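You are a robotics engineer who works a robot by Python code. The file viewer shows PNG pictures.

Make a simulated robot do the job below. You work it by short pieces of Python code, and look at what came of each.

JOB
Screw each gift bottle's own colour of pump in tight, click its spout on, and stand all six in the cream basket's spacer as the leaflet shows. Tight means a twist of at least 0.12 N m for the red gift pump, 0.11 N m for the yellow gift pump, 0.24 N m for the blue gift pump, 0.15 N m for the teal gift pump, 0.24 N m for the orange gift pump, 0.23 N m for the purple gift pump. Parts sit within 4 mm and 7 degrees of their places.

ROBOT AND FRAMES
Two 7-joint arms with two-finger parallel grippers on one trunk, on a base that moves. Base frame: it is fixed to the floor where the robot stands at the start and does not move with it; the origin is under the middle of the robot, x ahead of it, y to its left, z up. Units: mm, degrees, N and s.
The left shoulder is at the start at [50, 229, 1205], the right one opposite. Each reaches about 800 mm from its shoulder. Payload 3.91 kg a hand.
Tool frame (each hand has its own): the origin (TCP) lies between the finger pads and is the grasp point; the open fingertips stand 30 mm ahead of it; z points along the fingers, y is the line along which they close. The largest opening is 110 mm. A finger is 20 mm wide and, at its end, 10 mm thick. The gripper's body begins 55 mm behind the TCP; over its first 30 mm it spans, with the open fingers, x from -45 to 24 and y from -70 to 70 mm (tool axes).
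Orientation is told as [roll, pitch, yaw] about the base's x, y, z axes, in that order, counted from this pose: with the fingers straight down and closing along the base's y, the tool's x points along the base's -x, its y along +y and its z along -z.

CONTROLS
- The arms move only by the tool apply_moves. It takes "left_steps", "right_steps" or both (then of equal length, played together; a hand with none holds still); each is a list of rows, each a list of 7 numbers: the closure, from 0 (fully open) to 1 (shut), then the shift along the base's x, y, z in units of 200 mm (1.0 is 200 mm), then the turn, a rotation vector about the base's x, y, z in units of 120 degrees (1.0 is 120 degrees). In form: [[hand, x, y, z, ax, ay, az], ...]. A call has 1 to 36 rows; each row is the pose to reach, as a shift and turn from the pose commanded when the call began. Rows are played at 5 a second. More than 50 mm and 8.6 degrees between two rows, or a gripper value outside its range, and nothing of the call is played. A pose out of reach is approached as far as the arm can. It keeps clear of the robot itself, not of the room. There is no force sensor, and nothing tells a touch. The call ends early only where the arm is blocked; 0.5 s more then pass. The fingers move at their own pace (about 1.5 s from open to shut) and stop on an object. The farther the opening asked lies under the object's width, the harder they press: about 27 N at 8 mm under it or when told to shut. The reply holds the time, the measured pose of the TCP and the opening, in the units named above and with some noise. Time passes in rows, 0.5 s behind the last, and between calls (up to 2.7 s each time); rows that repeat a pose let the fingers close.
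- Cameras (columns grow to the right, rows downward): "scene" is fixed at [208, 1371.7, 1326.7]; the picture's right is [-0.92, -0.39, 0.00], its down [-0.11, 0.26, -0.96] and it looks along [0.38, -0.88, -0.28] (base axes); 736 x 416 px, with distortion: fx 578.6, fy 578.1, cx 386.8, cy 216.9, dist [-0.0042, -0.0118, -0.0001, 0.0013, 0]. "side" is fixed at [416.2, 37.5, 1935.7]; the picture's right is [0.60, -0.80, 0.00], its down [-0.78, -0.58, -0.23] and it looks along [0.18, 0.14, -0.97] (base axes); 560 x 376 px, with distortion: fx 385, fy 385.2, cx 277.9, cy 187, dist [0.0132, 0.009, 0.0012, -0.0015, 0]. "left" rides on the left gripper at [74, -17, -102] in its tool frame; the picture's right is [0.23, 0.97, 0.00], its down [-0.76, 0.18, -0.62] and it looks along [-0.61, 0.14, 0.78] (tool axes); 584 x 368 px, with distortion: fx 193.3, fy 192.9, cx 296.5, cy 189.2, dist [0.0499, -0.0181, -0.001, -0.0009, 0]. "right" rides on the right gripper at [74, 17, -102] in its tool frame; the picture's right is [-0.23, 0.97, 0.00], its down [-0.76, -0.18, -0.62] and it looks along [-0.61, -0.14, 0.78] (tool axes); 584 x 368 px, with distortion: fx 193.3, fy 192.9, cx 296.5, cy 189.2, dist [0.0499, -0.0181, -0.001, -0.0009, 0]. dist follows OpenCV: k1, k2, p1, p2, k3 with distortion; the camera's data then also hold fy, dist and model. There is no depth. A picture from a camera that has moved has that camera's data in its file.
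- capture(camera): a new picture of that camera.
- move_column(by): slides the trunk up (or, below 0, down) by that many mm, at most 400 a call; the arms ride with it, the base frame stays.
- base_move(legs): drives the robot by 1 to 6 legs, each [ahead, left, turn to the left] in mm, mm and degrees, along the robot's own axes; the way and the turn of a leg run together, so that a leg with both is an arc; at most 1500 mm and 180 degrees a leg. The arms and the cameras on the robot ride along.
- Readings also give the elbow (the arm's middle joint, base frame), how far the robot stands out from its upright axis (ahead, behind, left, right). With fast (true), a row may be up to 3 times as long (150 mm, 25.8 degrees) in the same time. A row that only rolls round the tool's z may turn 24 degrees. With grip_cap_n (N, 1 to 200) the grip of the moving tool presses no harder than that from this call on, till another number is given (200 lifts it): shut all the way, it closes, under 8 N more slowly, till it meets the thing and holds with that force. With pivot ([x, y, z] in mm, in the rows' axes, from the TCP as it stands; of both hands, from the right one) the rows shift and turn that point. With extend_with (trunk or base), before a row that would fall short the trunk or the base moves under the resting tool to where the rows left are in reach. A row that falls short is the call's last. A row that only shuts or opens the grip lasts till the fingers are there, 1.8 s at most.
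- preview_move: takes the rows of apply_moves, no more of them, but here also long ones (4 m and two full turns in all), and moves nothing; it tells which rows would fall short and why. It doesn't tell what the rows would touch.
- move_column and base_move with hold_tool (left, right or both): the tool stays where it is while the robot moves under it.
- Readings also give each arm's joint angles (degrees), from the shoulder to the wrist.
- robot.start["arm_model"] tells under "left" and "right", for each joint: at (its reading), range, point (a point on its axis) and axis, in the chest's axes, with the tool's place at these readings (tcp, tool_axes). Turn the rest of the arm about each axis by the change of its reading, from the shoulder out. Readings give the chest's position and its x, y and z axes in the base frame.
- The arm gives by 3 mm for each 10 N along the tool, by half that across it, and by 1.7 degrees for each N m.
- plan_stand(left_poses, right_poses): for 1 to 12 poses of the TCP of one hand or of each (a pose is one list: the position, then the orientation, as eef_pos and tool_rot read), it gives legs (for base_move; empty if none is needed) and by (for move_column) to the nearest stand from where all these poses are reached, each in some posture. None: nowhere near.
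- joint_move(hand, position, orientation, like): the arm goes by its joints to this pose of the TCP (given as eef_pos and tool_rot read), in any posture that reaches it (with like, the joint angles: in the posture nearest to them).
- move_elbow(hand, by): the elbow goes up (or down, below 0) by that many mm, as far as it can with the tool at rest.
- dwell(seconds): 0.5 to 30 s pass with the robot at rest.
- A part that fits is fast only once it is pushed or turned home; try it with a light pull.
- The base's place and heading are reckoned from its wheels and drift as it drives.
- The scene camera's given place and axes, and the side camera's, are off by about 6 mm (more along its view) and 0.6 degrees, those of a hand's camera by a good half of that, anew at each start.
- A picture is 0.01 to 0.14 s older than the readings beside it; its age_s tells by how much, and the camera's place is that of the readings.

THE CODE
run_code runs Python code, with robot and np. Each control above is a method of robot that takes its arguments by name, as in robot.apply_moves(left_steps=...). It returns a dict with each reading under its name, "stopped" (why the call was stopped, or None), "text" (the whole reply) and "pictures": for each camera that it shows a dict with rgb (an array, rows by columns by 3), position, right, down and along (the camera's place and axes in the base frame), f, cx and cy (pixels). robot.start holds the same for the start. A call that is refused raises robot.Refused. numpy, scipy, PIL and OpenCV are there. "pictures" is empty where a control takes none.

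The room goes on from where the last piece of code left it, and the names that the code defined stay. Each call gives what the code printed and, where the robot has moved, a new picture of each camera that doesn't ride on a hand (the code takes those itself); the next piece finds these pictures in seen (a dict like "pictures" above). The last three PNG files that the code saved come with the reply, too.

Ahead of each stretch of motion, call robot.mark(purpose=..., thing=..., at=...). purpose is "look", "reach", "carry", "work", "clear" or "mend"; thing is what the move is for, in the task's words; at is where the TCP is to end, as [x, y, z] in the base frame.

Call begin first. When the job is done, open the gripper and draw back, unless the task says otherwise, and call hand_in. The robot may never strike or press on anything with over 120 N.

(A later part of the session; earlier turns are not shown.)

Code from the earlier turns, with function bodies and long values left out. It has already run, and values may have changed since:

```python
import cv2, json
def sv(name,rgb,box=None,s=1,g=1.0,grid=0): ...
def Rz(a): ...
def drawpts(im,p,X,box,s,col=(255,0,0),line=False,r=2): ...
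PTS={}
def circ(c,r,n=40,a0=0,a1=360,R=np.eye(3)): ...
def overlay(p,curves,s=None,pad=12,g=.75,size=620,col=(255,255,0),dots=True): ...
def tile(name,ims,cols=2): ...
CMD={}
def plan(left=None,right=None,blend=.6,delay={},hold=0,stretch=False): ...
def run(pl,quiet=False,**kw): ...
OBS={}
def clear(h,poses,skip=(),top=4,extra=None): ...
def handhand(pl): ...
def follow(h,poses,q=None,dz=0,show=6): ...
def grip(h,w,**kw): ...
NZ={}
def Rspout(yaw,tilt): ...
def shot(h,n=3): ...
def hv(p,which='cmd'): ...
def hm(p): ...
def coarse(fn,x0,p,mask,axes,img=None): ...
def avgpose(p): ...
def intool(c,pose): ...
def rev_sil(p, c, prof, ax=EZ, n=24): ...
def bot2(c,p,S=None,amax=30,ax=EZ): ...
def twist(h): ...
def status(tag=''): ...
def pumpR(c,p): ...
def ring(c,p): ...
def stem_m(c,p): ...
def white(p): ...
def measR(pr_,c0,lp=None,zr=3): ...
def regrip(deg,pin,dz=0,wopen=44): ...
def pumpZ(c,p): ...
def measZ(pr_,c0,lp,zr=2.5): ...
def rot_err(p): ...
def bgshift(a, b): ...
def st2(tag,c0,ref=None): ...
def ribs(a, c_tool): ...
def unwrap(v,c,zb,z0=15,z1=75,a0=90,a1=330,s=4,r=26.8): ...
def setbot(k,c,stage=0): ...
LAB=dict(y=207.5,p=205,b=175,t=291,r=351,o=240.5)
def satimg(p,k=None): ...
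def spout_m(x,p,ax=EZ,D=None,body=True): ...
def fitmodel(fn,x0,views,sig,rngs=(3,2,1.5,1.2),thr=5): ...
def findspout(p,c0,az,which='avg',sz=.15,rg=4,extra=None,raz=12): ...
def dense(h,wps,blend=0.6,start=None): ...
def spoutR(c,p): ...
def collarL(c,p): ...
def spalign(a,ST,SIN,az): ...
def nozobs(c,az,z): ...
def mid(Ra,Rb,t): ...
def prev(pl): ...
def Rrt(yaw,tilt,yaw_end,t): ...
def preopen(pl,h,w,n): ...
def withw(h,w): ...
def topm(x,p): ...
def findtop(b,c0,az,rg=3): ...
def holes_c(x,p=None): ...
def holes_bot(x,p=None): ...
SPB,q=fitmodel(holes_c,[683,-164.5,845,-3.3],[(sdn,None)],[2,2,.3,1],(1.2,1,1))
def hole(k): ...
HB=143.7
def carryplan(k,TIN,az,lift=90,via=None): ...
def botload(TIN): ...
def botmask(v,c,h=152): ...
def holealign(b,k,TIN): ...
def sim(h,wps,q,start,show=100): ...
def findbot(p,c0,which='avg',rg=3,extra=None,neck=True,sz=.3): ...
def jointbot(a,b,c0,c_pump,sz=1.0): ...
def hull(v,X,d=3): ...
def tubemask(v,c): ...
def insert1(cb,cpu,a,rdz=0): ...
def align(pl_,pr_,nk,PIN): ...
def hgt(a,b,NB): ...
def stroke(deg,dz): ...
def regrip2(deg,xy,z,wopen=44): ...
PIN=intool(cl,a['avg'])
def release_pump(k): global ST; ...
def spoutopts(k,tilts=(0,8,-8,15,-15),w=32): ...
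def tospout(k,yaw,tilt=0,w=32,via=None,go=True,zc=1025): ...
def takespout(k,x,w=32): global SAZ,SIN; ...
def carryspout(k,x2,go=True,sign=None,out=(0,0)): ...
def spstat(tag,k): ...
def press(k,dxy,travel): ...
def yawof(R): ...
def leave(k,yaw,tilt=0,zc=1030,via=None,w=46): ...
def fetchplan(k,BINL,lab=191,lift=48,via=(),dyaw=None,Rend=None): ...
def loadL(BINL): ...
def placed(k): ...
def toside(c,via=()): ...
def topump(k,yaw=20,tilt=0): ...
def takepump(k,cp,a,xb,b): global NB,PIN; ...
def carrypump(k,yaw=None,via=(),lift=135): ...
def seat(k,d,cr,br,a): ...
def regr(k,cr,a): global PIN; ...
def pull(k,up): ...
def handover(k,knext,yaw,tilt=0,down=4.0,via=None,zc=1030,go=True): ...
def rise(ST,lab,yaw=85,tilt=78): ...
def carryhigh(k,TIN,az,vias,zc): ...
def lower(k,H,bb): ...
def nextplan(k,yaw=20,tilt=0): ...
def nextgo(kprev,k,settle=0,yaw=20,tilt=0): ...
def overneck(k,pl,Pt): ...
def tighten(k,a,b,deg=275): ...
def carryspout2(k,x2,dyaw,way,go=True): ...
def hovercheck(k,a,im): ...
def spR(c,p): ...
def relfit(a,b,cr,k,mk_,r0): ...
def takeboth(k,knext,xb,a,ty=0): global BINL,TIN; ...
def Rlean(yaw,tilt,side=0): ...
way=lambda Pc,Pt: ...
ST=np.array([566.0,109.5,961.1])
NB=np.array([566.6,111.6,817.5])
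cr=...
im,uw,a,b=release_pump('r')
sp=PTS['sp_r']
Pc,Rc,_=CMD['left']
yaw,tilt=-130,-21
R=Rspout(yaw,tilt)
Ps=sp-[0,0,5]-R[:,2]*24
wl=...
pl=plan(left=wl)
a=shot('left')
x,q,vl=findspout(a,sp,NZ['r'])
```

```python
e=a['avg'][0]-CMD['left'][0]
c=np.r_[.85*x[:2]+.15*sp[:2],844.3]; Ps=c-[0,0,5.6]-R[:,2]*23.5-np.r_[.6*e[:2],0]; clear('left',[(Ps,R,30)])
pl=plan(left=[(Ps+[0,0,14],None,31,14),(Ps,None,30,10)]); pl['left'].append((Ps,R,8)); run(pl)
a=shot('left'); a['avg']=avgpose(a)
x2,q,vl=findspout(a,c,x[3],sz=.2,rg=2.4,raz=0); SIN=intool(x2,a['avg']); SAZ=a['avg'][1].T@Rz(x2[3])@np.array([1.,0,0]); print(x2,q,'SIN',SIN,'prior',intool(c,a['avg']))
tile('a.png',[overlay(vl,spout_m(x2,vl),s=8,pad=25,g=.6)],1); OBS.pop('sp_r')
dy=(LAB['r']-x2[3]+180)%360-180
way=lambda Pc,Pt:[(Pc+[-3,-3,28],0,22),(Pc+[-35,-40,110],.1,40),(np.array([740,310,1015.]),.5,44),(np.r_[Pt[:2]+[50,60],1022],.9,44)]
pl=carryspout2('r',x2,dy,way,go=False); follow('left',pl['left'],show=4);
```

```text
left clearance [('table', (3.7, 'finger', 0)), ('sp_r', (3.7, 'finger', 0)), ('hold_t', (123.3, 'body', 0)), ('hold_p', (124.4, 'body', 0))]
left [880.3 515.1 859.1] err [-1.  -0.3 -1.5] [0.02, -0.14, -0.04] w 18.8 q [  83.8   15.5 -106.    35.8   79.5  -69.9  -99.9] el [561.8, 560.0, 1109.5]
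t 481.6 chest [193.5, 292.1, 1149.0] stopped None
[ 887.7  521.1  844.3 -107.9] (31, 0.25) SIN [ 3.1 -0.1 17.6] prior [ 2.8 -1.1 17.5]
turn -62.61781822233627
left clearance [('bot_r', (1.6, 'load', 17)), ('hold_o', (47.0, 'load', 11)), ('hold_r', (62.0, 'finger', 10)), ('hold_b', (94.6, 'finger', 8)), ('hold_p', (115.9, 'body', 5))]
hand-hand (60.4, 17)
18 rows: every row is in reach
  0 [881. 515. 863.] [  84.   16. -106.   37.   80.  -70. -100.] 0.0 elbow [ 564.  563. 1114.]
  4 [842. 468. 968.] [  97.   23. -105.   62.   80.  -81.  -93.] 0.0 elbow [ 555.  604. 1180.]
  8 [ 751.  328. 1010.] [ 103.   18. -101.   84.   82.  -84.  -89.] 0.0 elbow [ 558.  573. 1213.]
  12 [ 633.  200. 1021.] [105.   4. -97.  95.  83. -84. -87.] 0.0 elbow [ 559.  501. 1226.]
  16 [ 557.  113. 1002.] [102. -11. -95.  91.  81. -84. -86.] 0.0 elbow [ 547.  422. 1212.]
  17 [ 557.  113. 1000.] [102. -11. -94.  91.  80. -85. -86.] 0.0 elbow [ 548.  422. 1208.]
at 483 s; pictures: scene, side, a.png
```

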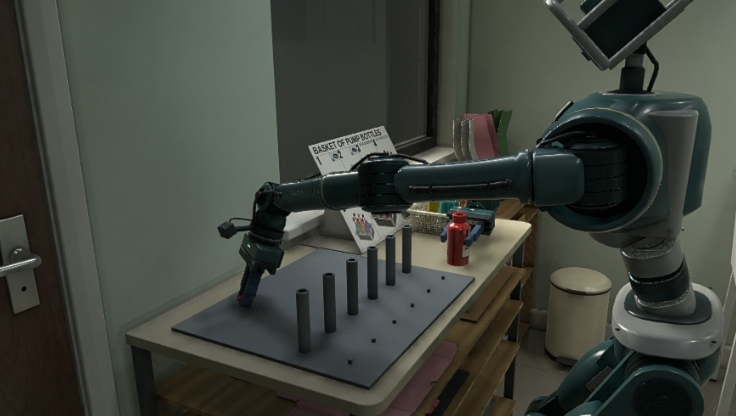

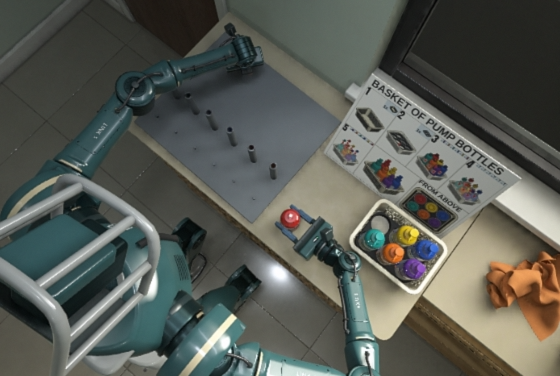

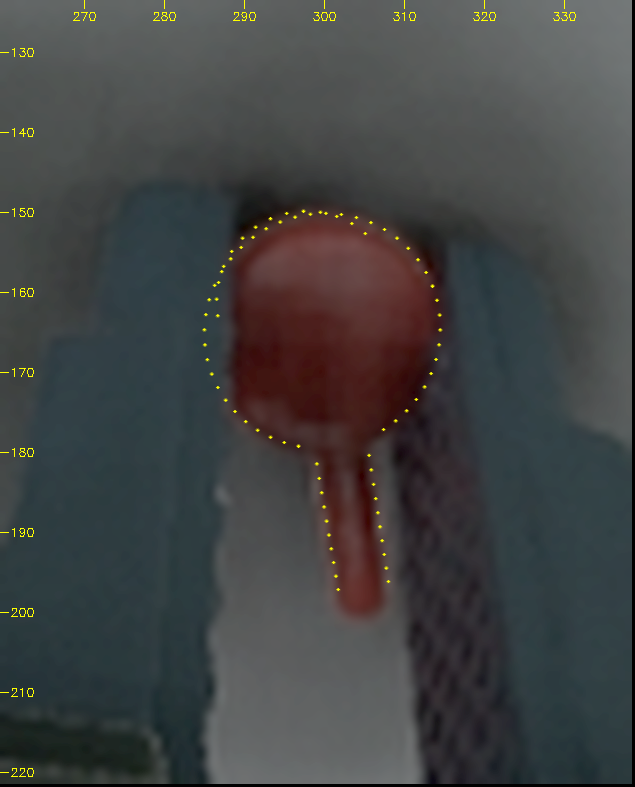

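```python
ST[2]+=2; pl=carryspout2('r',x2,dy,way,go=False); ST[2]-=2
run(pl); a=shot('left'); a['avg']=avgpose(a)
xs1,q,vl=findspout(a,a['avg'][0]+a['avg'][1]@SIN,LAB['r'],sz=.15,rg=.8,raz=0); print('spout',xs1,q,intool(xs1,a['avg']))
d,im=spalign(a,ST,SIN,LAB['r']); print('track',a['avg'][0]-CMD['left'][0]); b,cr=hovercheck('r',a,im)
tile('b.png',[overlay(vl,bot2(np.r_[ST[:2],ST[2]-143.7],vl,amax=8),s=8,pad=15,g=.7)],1)
```

```text
turn -62.61781822233627
left clearance [('bot_r', (3.6, 'load', 17)), ('hold_o', (47.0, 'load', 11)), ('hold_r', (62.0, 'finger', 10)), ('hold_b', (94.6, 'finger', 8)), ('hold_p', (115.9, 'body', 5))]
hand-hand (62.1, 17)
18 rows: every row is in reach
left [ 556.1  112.6 1001.6] err [-1.  -0.6 -0.5] [0.0, -0.0, -0.08] w 18.8 q [104.3 -10.7 -96.2  91.5  82.8 -82.1 -85.4] el [541.9, 419.3, 1222.5]
t 487.6 chest [193.5, 292.0, 1148.9] stopped None
spout [566.4 111.1 986.9 190.6] (29, 0.38) [ 3.6 -1.1 17.8]
stem [566.  110.9 960.8] (27, 0.37) spout [565.6 110.2 986.9 189.5] offset [0.41, 0.63, -26.15]
track [-0.5 -1.   0.1]
right sees stem [566.7 111.2 960.5] (58, 0.55) R track [ 0.4 -0.3 -1. ]
at 489 s; pictures: scene, side, a.png, b.png
```

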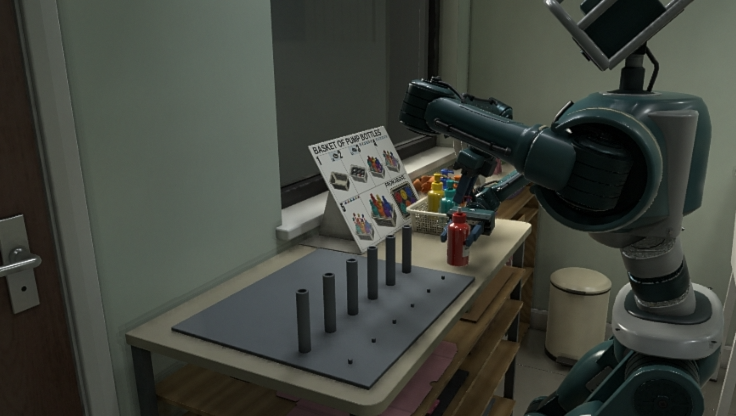

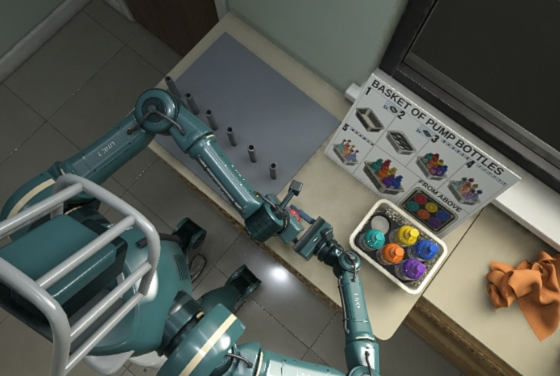

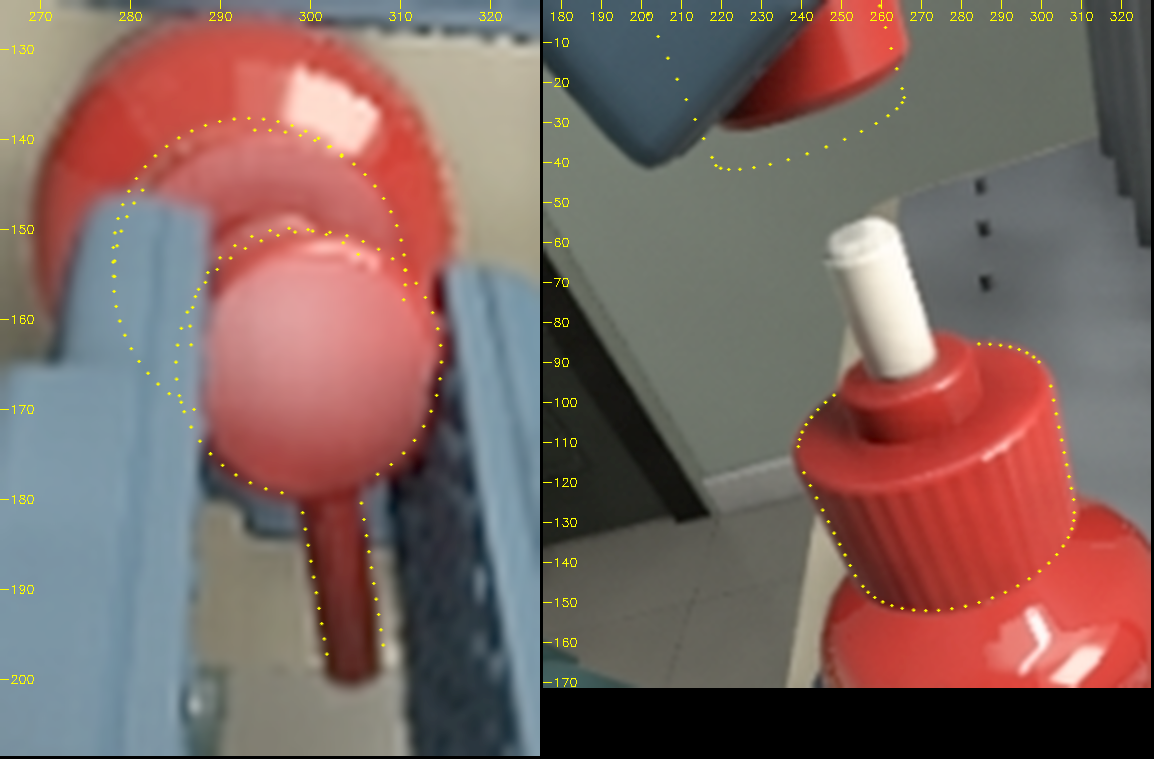

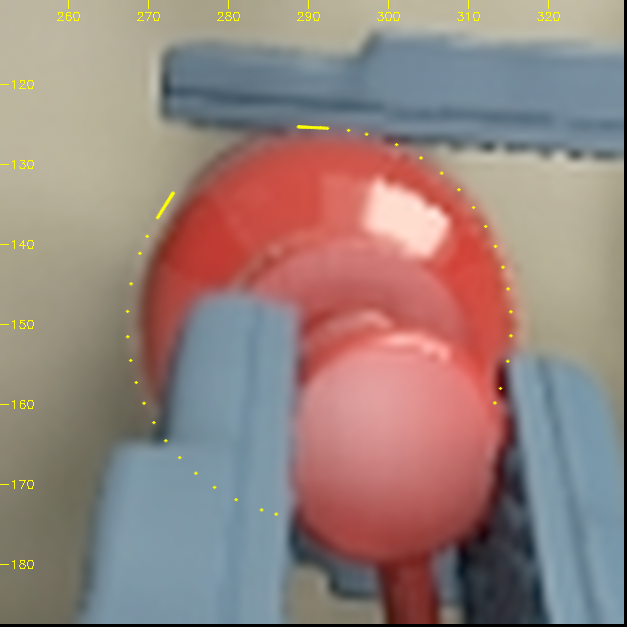

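```python
vr=hv(b,'avg'); m8=np.zeros(vr['rgb'].shape[:2],np.uint8); cv2.fillPoly(m8,[np.array([[252,0],[280,0],[280,40],[222,42],[224,26]])],1); mk_=m8==0
c=coarse(spR,cr+[0,-.7,29.5],vr,mk_,[np.arange(-3,3,.3),[0],np.arange(-2,3,.3)]); c,q=fitmodel(spR,c,[(vr,mk_)],[2,.05,2],(1.5,1.2),thr=3); print('by right',c-cr,q)
r=relfit(a,b,cr,'r',mk_,c-cr)
vl=hv(a,'avg'); xs_=a['avg'][0]+a['avg'][1]@SIN
def botring(x,pp): return [circ([x[0],x[1],x[2]-143.7+89],26.8,48)]
ml=hm(a)|hull(vl,[circ(xs_,12)])
xx,q=fitmodel(botring,xs_-r,[(vl,ml)],[2,2,.05],(2.5,2,1.5),thr=4); print('spout - bottle by left',xs_-xx,q)
tile('b.png',[overlay(vl,botring(xx,vl),s=9,pad=10,g=.7)],1)
```

```text
by right [-0.1 -0.7 28.8] (27, 0.2)
spout - stem [-0.43, -0.41, 28.7] (52, 0.22)
spout - bottle by left [ 0.1  0.1 28.7] (27, 0.19)
at 489 s; pictures: a.png, b.png
```

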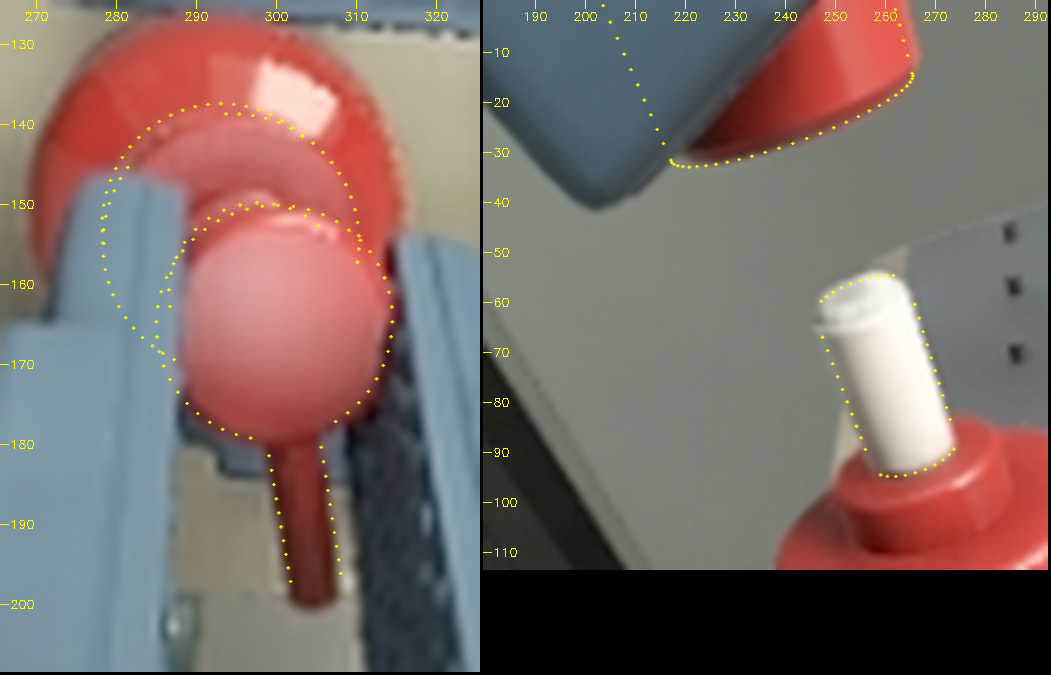

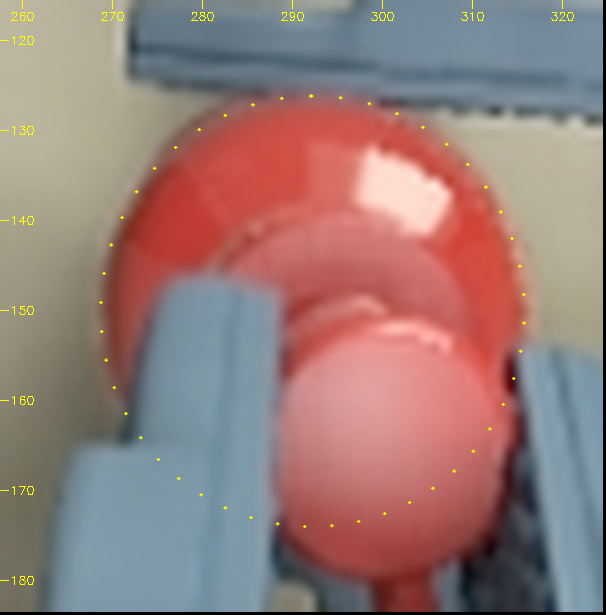

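```python
ims,a,b1,cr=press('r',(0.35,0.2),28.3); ez=(a['avg'][0]-CMD['left'][0])[2]; T=[sv(None,b1['rgb'],(215,30,325,160),6,.7)]
if 4<ez<9.5:
    ims2,a,b,cr=pull('r',ez+4.4); T.append(sv(None,b['rgb'],(215,30,325,160),6,.7))
tile('a.png',T,2)
```

```text
home spout top [565.9 110.2 966.1] stem top [567.1 111.2 959.8] (45, 0.33) above stem 6.3 L [-0.6 -1.1  7.5] R [ 0.5 -0.4 -1.1] w 18.8
pull spout top [565.7 110.3 971.8] stem top [566.6 111.2 960.4] (58, 0.6) above stem 11.4 L [-0.6 -1.1  1.4] R [ 0.3 -0.4 -1. ] w 18.8
at 495 s; pictures: scene, side, a.png
```

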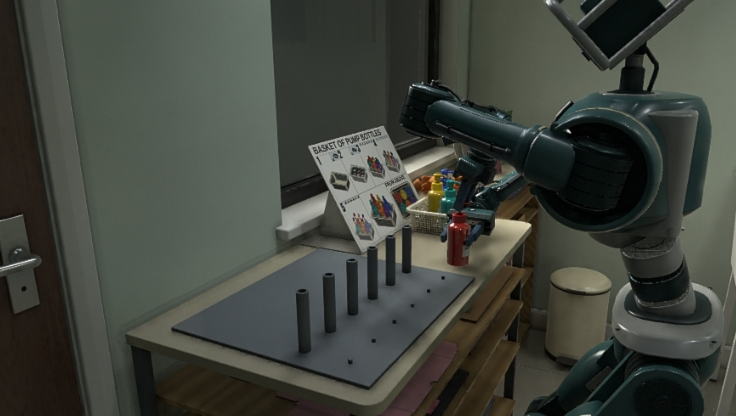

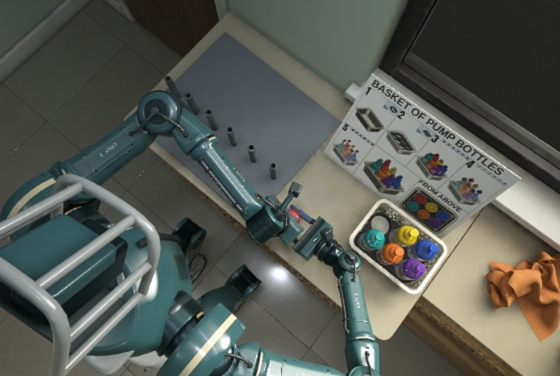

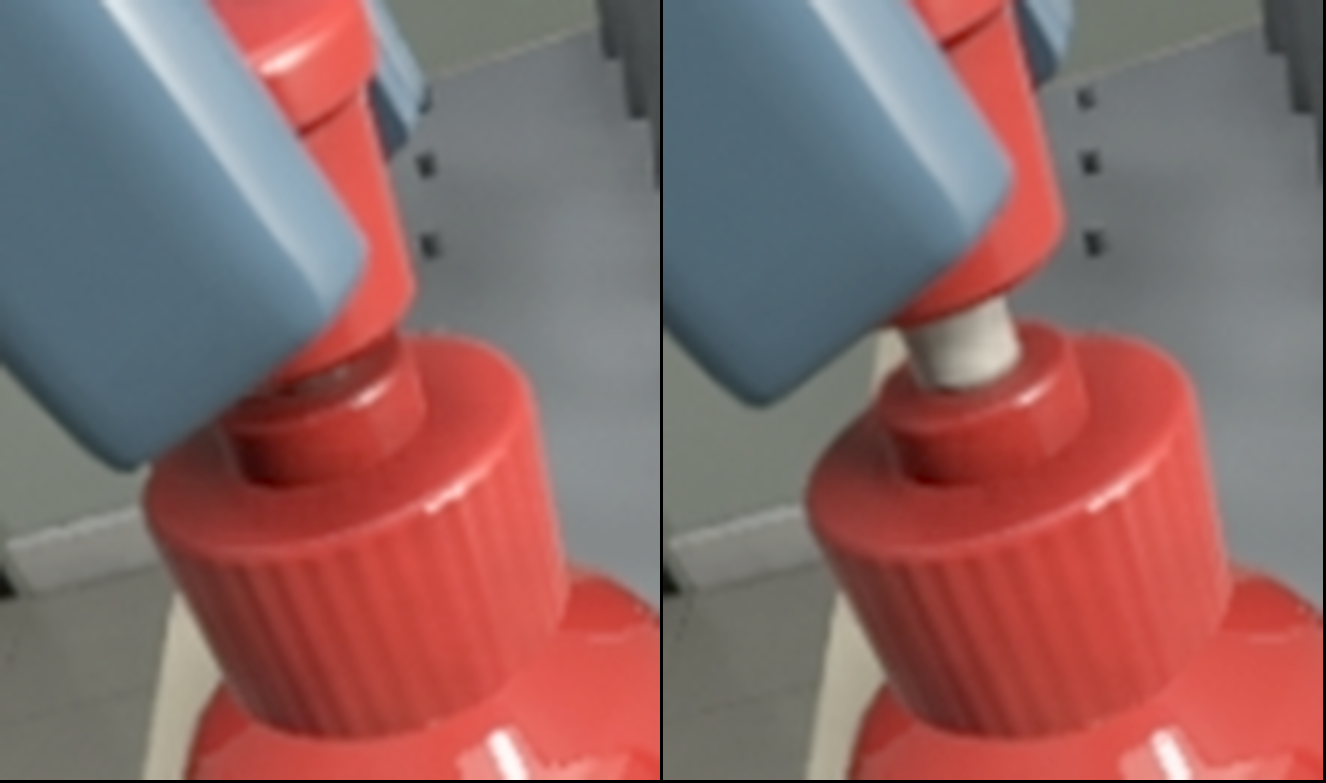

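```python
Pc=CMD['left'][0].copy(); robot.mark(purpose='mend',thing='red spout',at=(Pc+[0,0,14]).tolist())
run(plan(left=[(Pc+[0,0,14],None,None,7)],blend=.4),quiet=True)
a=shot('left'); a['avg']=avgpose(a); d,im=spalign(a,ST,SIN,LAB['r']); print('track',a['avg'][0]-CMD['left'][0]); b,cr=hovercheck('r',a,im)
vr=hv(b,'avg'); m8=np.zeros(vr['rgb'].shape[:2],np.uint8); cv2.fillPoly(m8,[np.array([[254,0],[282,0],[282,46],[225,48],[227,31]])],1); mk_=m8==0
c=coarse(spR,cr+[0,-.4,26.5],vr,mk_,[np.arange(-3,3,.3),[0],np.arange(-2,3,.3)]); c,q=fitmodel(spR,c,[(vr,mk_)],[2,.05,2],(1.5,1.2),thr=3); print('by right',c-cr,q)
r=relfit(a,b,cr,'r',mk_,c-cr)
vl=hv(a,'avg'); xs_=a['avg'][0]+a['avg'][1]@SIN; ml=hm(a)|hull(vl,[circ(xs_,12)])
xx,q=fitmodel(botring,xs_-r,[(vl,ml)],[2,2,.05],(2.5,2,1.5),thr=4); print('spout - bottle by left',xs_-xx,q)
```

```text
stem [566.6 111.5 960.8] (26, 0.43) spout [567.2 111.2 985.1 189.5] offset [-0.57, 0.21, -24.29]
track [ 0.8 -0.2  0.7]
right sees stem [566.8 111.2 960.4] (59, 0.56) R track [ 0.4 -0.3 -1. ]
by right [ 0.8 -0.4 25.6] (34, 0.19)
spout - stem [0.78, -0.06, 25.57] (60, 0.23)
spout - bottle by left [ 1.3  0.5 25.6] (24, 0.19)
at 497 s; pictures: scene, side, a.png
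```

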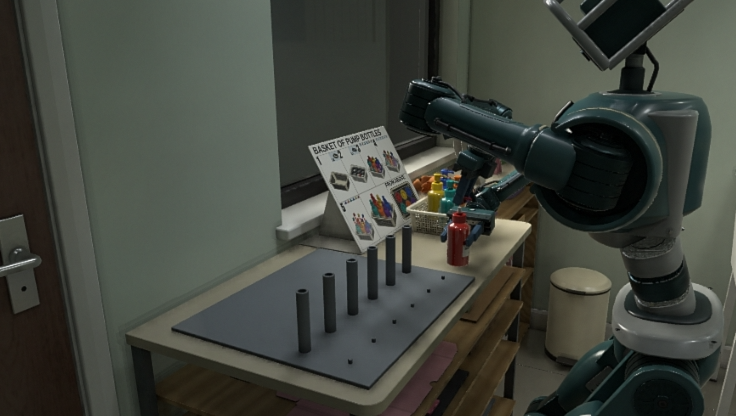

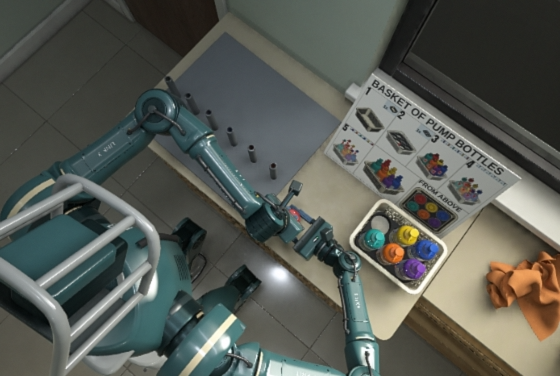

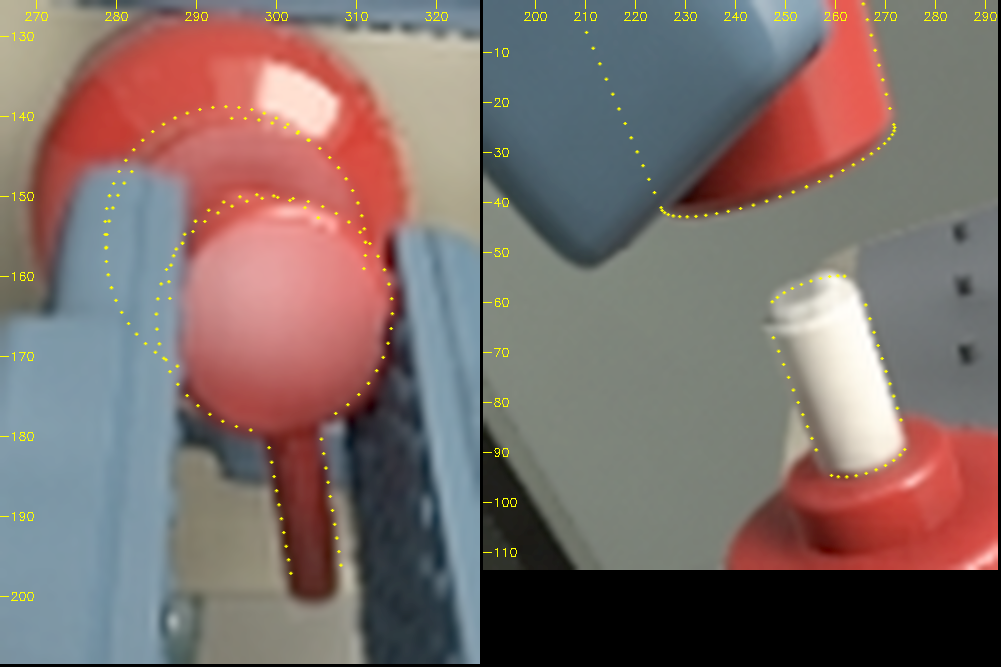

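```python
ims,a,b1,cr=press('r',(-0.55,-0.1),27.4); ez=(a['avg'][0]-CMD['left'][0])[2]; T=[sv(None,b1['rgb'],(215,30,325,160),6,.7)]
if 4<ez<11:
    ims2,a,b,cr=pull('r',ez+4.0); T.append(sv(None,b['rgb'],(215,30,325,160),6,.7))
tile('a.png',T,2)
```

```text
home spout top [565.7 110.5 966.2] stem top [567.  111.2 959.9] (47, 0.3) above stem 6.3 L [-0.3 -0.7  9.1] R [ 0.4 -0.4 -1.1] w 18.8
pull spout top [567.3 111.5 968.1] stem top [566.9 111.2 962.4] (49, 0.31) above stem 5.6 L [ 1.4  0.2 -2. ] R [0.2 0.1 1.2] w 18.8
at 502 s; pictures: scene, side, a.png
```

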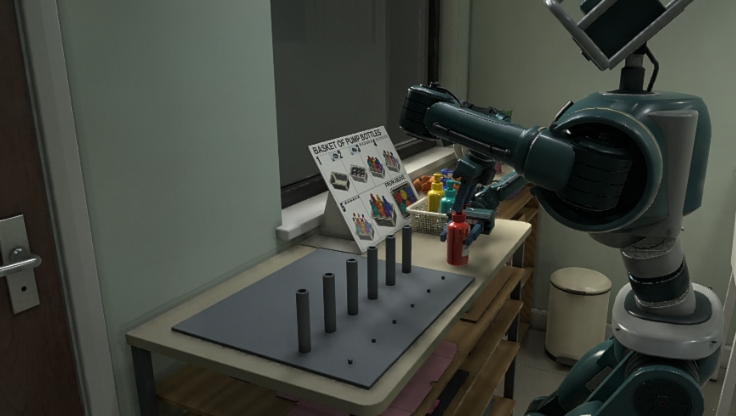

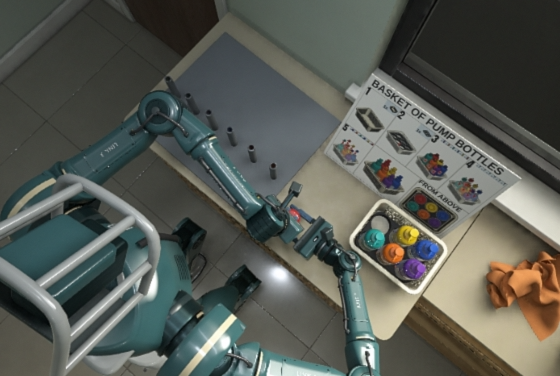

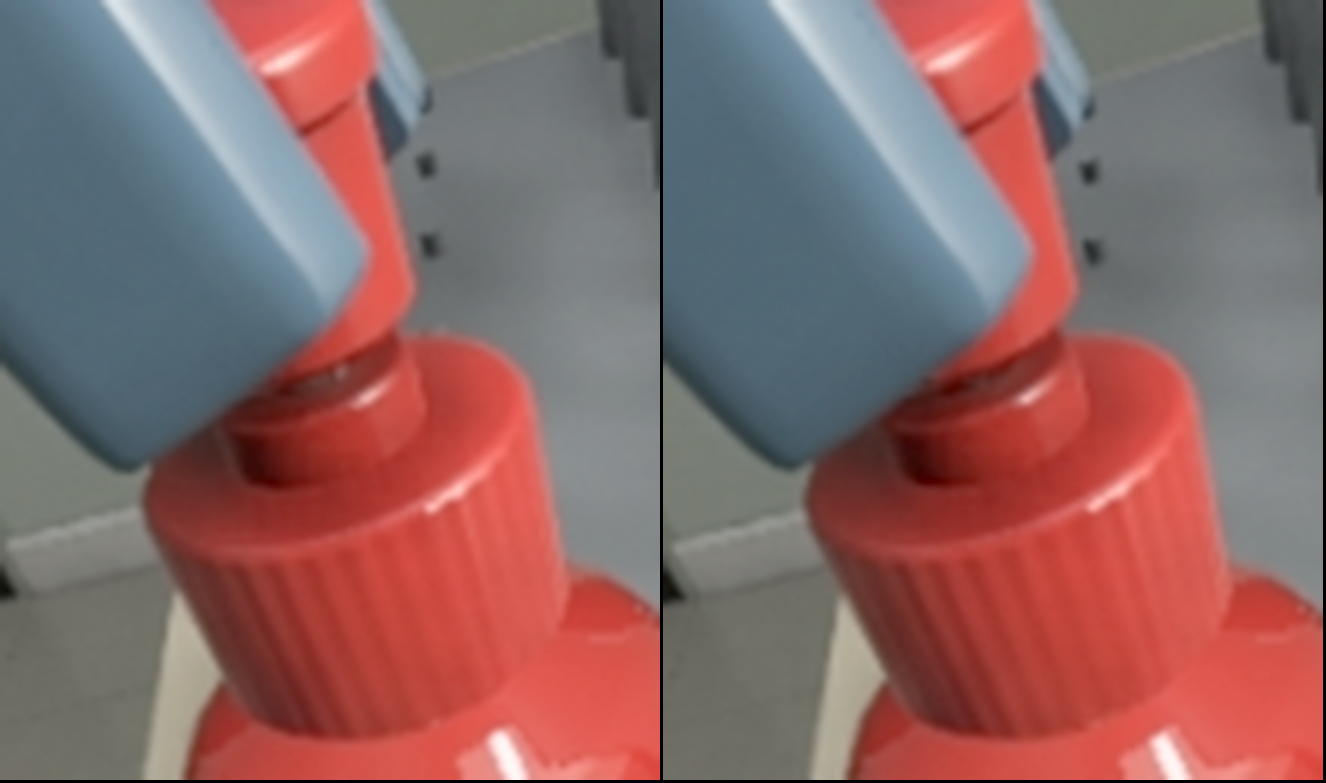

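```python
k='r'; ST=np.array([566.5,111.0,960.9])
setbot(k,np.r_[ST[:2],ST[2]-143.7],2); OBS['noz_'+k]=nozobs(ST,LAB[k],ST[2]+4)
sav={h:list(CMD[h]) for h in CMD}; P=CMD['left'][0]+[0,0,-4.6]; Rl=CMD['left'][1]; Pr,Rr,_=CMD['right']
CMD['left']=[P,Rl,36]; withw('right',76)
Pend=np.array([520,400,1060.])
pl=plan(left=[(P+[-6,1,44],None,None,28),(np.array([535,260,1050.]),None,60),(Pend,None,80,30)],right=rise(ST,LAB[k])[1:],delay={'right':4})
clear('left',pl['left']); clear('right',pl['right']); handhand(pl); follow('left',pl['left'],show=5)
for h in sav: CMD[h]=sav[h]
robot.mark(purpose='clear',thing='red spout',at=Pend.tolist())
run({'left':[(P,Rl,8),(P,Rl,36)],'right':[(Pr,Rr,40),(Pr,Rr,76)]},quiet=True)
robot.mark(purpose='reach',thing='red gift bottle',at=(ST+[0,0,-3.6]).tolist())
run(pl); b=shot('right'); b['avg']=avgpose(b)
x,q,v=findtop(b,ST,LAB[k],rg=1.5); ty=intool(x,b['avg']); print('top',x,q,'in tool',ty)
tile('a.png',[overlay(v,topm(x,v),s=6,pad=30,g=.75)],1)
```

```text
left clearance [('bot_r', (6.9, 'finger', 0)), ('noz_r', (8.4, 'finger', 0)), ('hold_o', (107.4, 'finger', 3)), ('hold_r', (123.7, 'finger', 5))]
right clearance [('noz_r', (7.1, 'finger', 0)), ('bot_r', (8.3, 'finger', 21)), ('basket', (14.0, 'body', 3)), ('noz_t', (23.5, 'body', 5))]
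hand-hand (40.0, 0)
  0 [556. 113. 984.] [102. -11. -98.  92.  80. -81. -84.] 0.0 elbow [ 547.  419. 1210.]
  5 [ 536.  252. 1048.] [110.  14. -91. 121.  88. -86. -82.] 0.0 elbow [ 549.  556. 1253.]
  10 [ 520.  396. 1060.] [114.  46. -91. 141.  92. -86. -92.] 0.0 elbow [ 483.  710. 1245.]
  15 [ 520.  400. 1060.] [115.  46. -92. 142.  93. -85. -93.] 0.0 elbow [ 478.  714. 1247.]
  20 [ 520.  400. 1060.] [116.  46. -92. 142.  93. -85. -93.] 0.0 elbow [ 478.  714. 1248.]
  21 [ 520.  400. 1060.] [116.  46. -92. 142.  93. -85. -93.] 0.0 elbow [ 478.  714. 1248.]
left [ 519.8  400.7 1060.1] err [-0.2  0.7  0.1] [0.09, -0.02, -0.25] w 79.9 q [112.7  46.7 -89.3 141.8  92.2 -87.1 -93.4] el [479.5, 714.3, 1232.7]
right [565.1 111.2 957.1] err [-1.4  0.2 -0.2] [-0.1, -0.02, -0.1] w 48.4 q [ 121.5   37.6 -127.4  119.4  -75.2   64.4   57.1] el [436.3, -130.4, 1273.1]
t 508.1 chest [192.4, 292.6, 1148.6] stopped None
top [565.5 111.5 961.2 186.2] (107, 0.55) in tool [-0.7  0.1 -4.1]
at 509 s; pictures: scene, side, a.png
```

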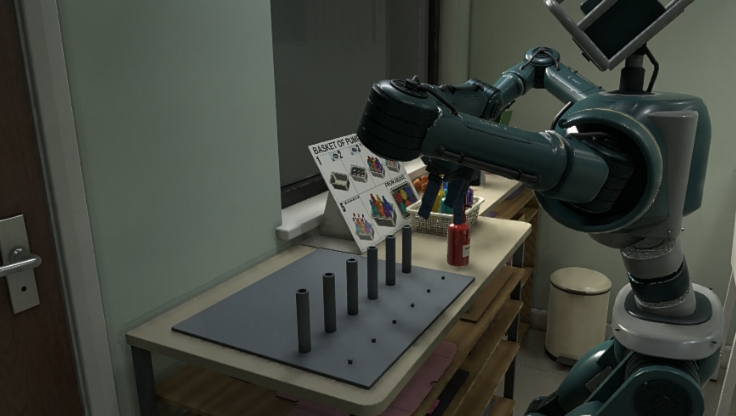

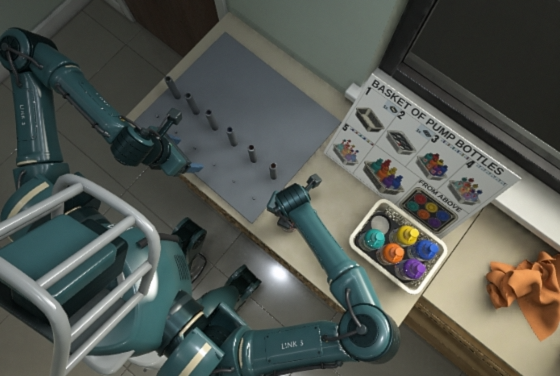

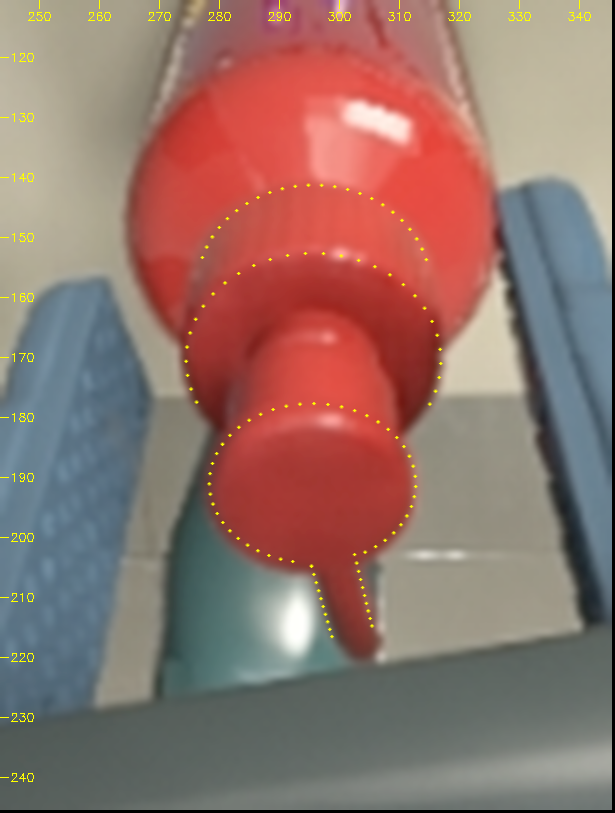

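```python
grip('right',20,quiet=True); b=shot('right'); b['avg']=avgpose(b)
x,q,v=findtop(b,ST,LAB['r'],rg=1.5); TIN=intool(x,b['avg']); print('top',x,q,'TIN',TIN,b['w'])
OBS.pop('bot_r'); OBS.pop('noz_r')
Pr,Rr,_=CMD['right']; az=(x[3]+LAB['r'])/2; Rb=Rz(SPB[3]+180-az)@Rr; H=hole('r'); Pb=np.r_[H[:2],SPB[2]+9+HB]-Rb@TIN+[-.2,.3,.4]; zc=Pr[2]+112
wr=[(Pr+[0,0,20],None,None,18),(Pr+[15,-10,80],None,None,36),(np.r_[675,5,zc],mid(Rr,Rb,.6)),(np.r_[Pb[0],-60,zc],Rb,None,34),(np.r_[Pb[:2],zc],None,None,20),(np.r_[Pb[:2],zc-16],None,None,14),(Pb+[0,0,20],None,None,24),(Pb,None,None,12)]
pl=plan(right=wr); clear('right',pl['right'][3:],skip=('table',),extra=botload(TIN),top=7); prev(pl); print(Pb)
for P,R,g in pl['right'][4:]: 
    X=P+botload(TIN)@R.T; print(P.round(0),[ (kk,round(float(np.min([np.hypot(np.maximum(np.hypot(X[:,0]-c[0],X[:,1]-c[1])-c[2],0),np.maximum(X[:,2]-c[3],0)).min() for c in OBS[kk]])),1)) for kk in('bot_t','bot_y','basket')])
```

```text
top [565.8 111.7 961.  186.2] (74, 0.45) TIN [-0.3 -0.  -3.9] 30.4
right clearance [('bot_t', (7.0, 'load', 13)), ('bot_y', (7.3, 'load', 9)), ('basket', (14.0, 'load', 13)), ('bot_o', (32.4, 'load', 13)), ('noz_y', (34.7, 'load', 9)), ('noz_t', (44.8, 'load', 13)), ('leaflet', (55.3, 'load', 13))]
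17 rows: every row is in reach
[ 716.3 -104.5  994.2]
[ 613.   69. 1048.] [('bot_t', 121.9), ('bot_y', 201.4), ('basket', 92.7)]
[ 643.   38. 1058.] [('bot_t', 86.0), ('bot_y', 161.2), ('basket', 65.6)]
[ 671.    7. 1067.] [('bot_t', 57.3), ('bot_y', 124.2), ('basket', 48.0)]
[ 693.  -23. 1069.] [('bot_t', 36.2), ('bot_y', 91.6), ('basket', 40.7)]
[ 709.  -51. 1069.] [('bot_t', 24.2), ('bot_y', 63.2), ('basket', 40.7)]
[ 716.  -74. 1069.] [('bot_t', 17.9), ('bot_y', 40.2), ('basket', 40.7)]
[ 716.  -94. 1069.] [('bot_t', 13.2), ('bot_y', 22.0), ('basket', 40.1)]
[ 716. -104. 1061.] [('bot_t', 8.7), ('bot_y', 9.8), ('basket', 34.8)]
[ 716. -105. 1043.] [('bot_t', 7.0), ('bot_y', 7.3), ('basket', 19.7)]
[ 716. -105. 1020.] [('bot_t', 7.0), ('bot_y', 7.3), ('basket', 14.0)]
[ 716. -105. 1004.] [('bot_t', 7.0), ('bot_y', 7.3), ('basket', 14.0)]
[ 716. -105.  996.] [('bot_t', 7.0), ('bot_y', 7.3), ('basket', 14.0)]
[ 716. -105.  994.] [('bot_t', 7.0), ('bot_y', 7.3), ('basket', 14.0)]
at 514 s; pictures: scene, side
```

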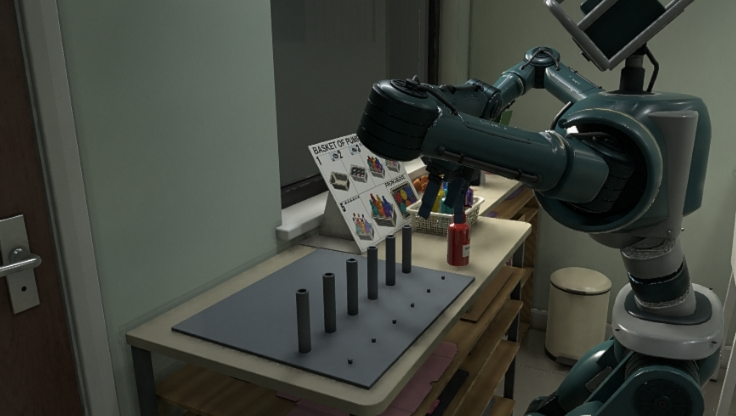

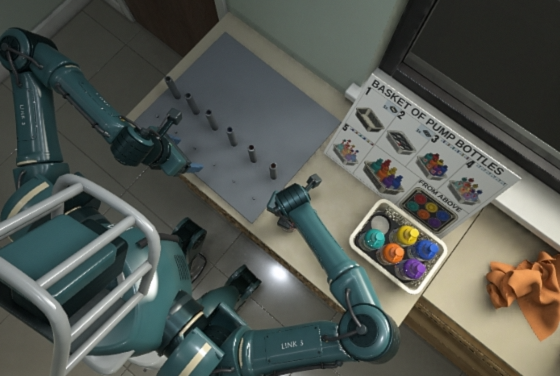

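```python
robot.mark(purpose='carry',thing='red gift bottle',at=Pb.tolist())
run(pl); b=shot('right'); b['avg']=avgpose(b)
H,bb,im=holealign(b,'r',TIN)
vr=hv(b,'avg'); box=(255,70,400,190); im2=sv(None,vr['rgb'],box,7,.5,10)
for c in holes_c(np.array([681.5,-163.9,845.1,-2.9])): drawpts(im2,vr,c,box,7,(0,255,0),False,1)
tile('a.png',[im,im2],1)
```

```text
right [ 714.4 -103.5  992.9] err [-1.9  1.  -1.3] [-0.1, 0.2, -0.01] w 30.4 q [ 112.4   46.2 -122.6   71.8  -70.3   80.5   16.9] el [425.9, -163.2, 1228.6]
t 518.2 chest [192.7, 290.9, 1152.0] stopped None
spacer [ 681.  -163.6  845.    -2.8] (20, 0.24) hole [ 714.5 -104.2  845. ] base [ 714.4 -103.9  853.4] fit [ 714.1 -103.3] (56, 0.31) offset [ 0.4 -0.8] track err [-1.   0.9 -1. ]
at 519 s; pictures: scene, side, a.png
```

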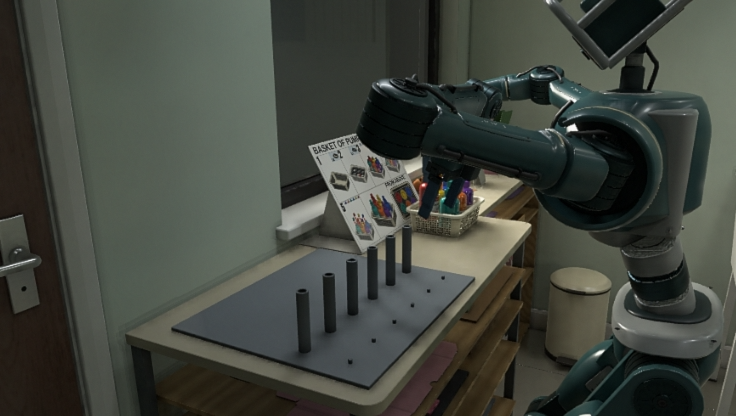

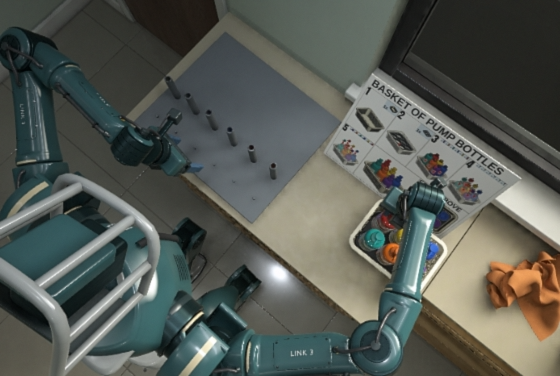

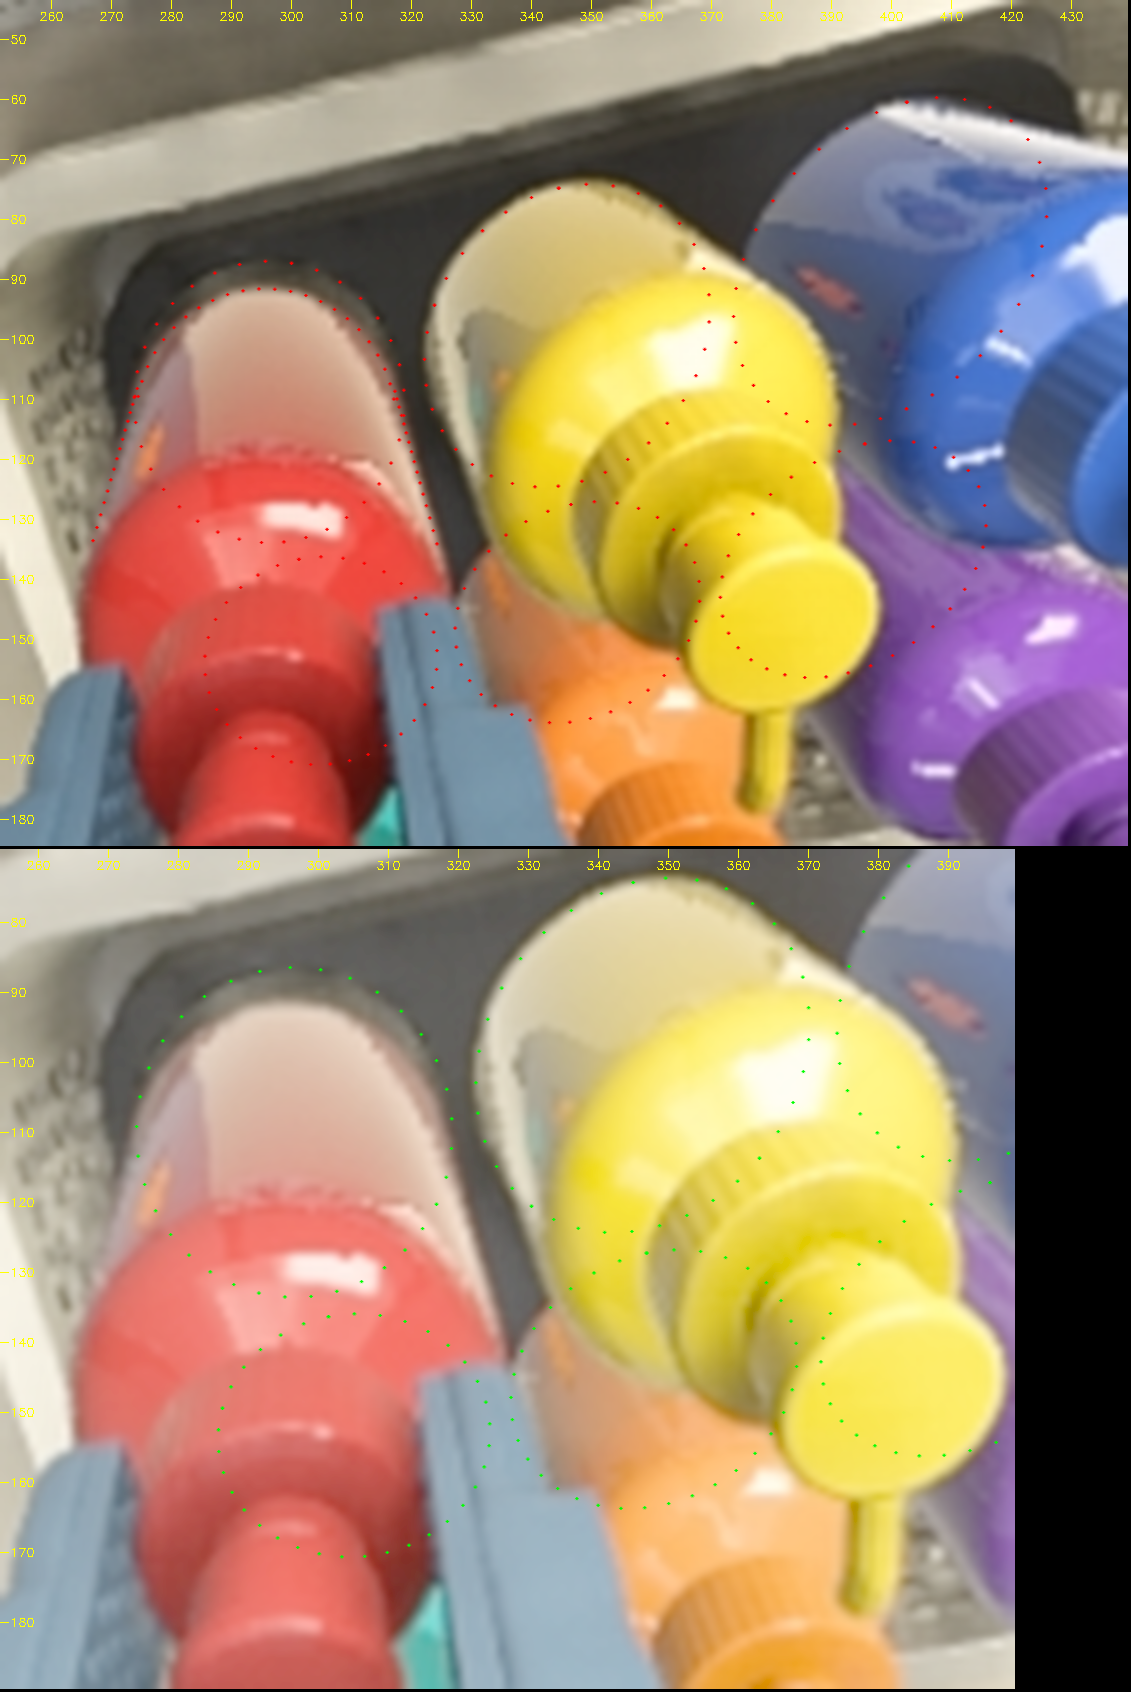

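```python
H=np.array([714.4,-103.9,845.]); bb[2]+=0.9
lower('r',H,bb); placed('r')
```

```text
right [ 715.8 -104.9  960.3] err [-0.8  0.1  0.2] [-0.1, 0.2, -0.01] w 30.4 q [ 108.7   46.4 -122.9   72.   -71.5   76.7   17.1] el [429.4, -167.4, 1211.1]
t 520.3 chest [192.6, 291.0, 1152.0] stopped None
R [-0.7  0.2 -0.2] [-0.1  0.2 -0.1]
[ 715.5 -104.8  964.   176.4] (80, 0.31) [-0.4 -0.  -4.1]
at 521 s; pictures: scene, side, a.png
```

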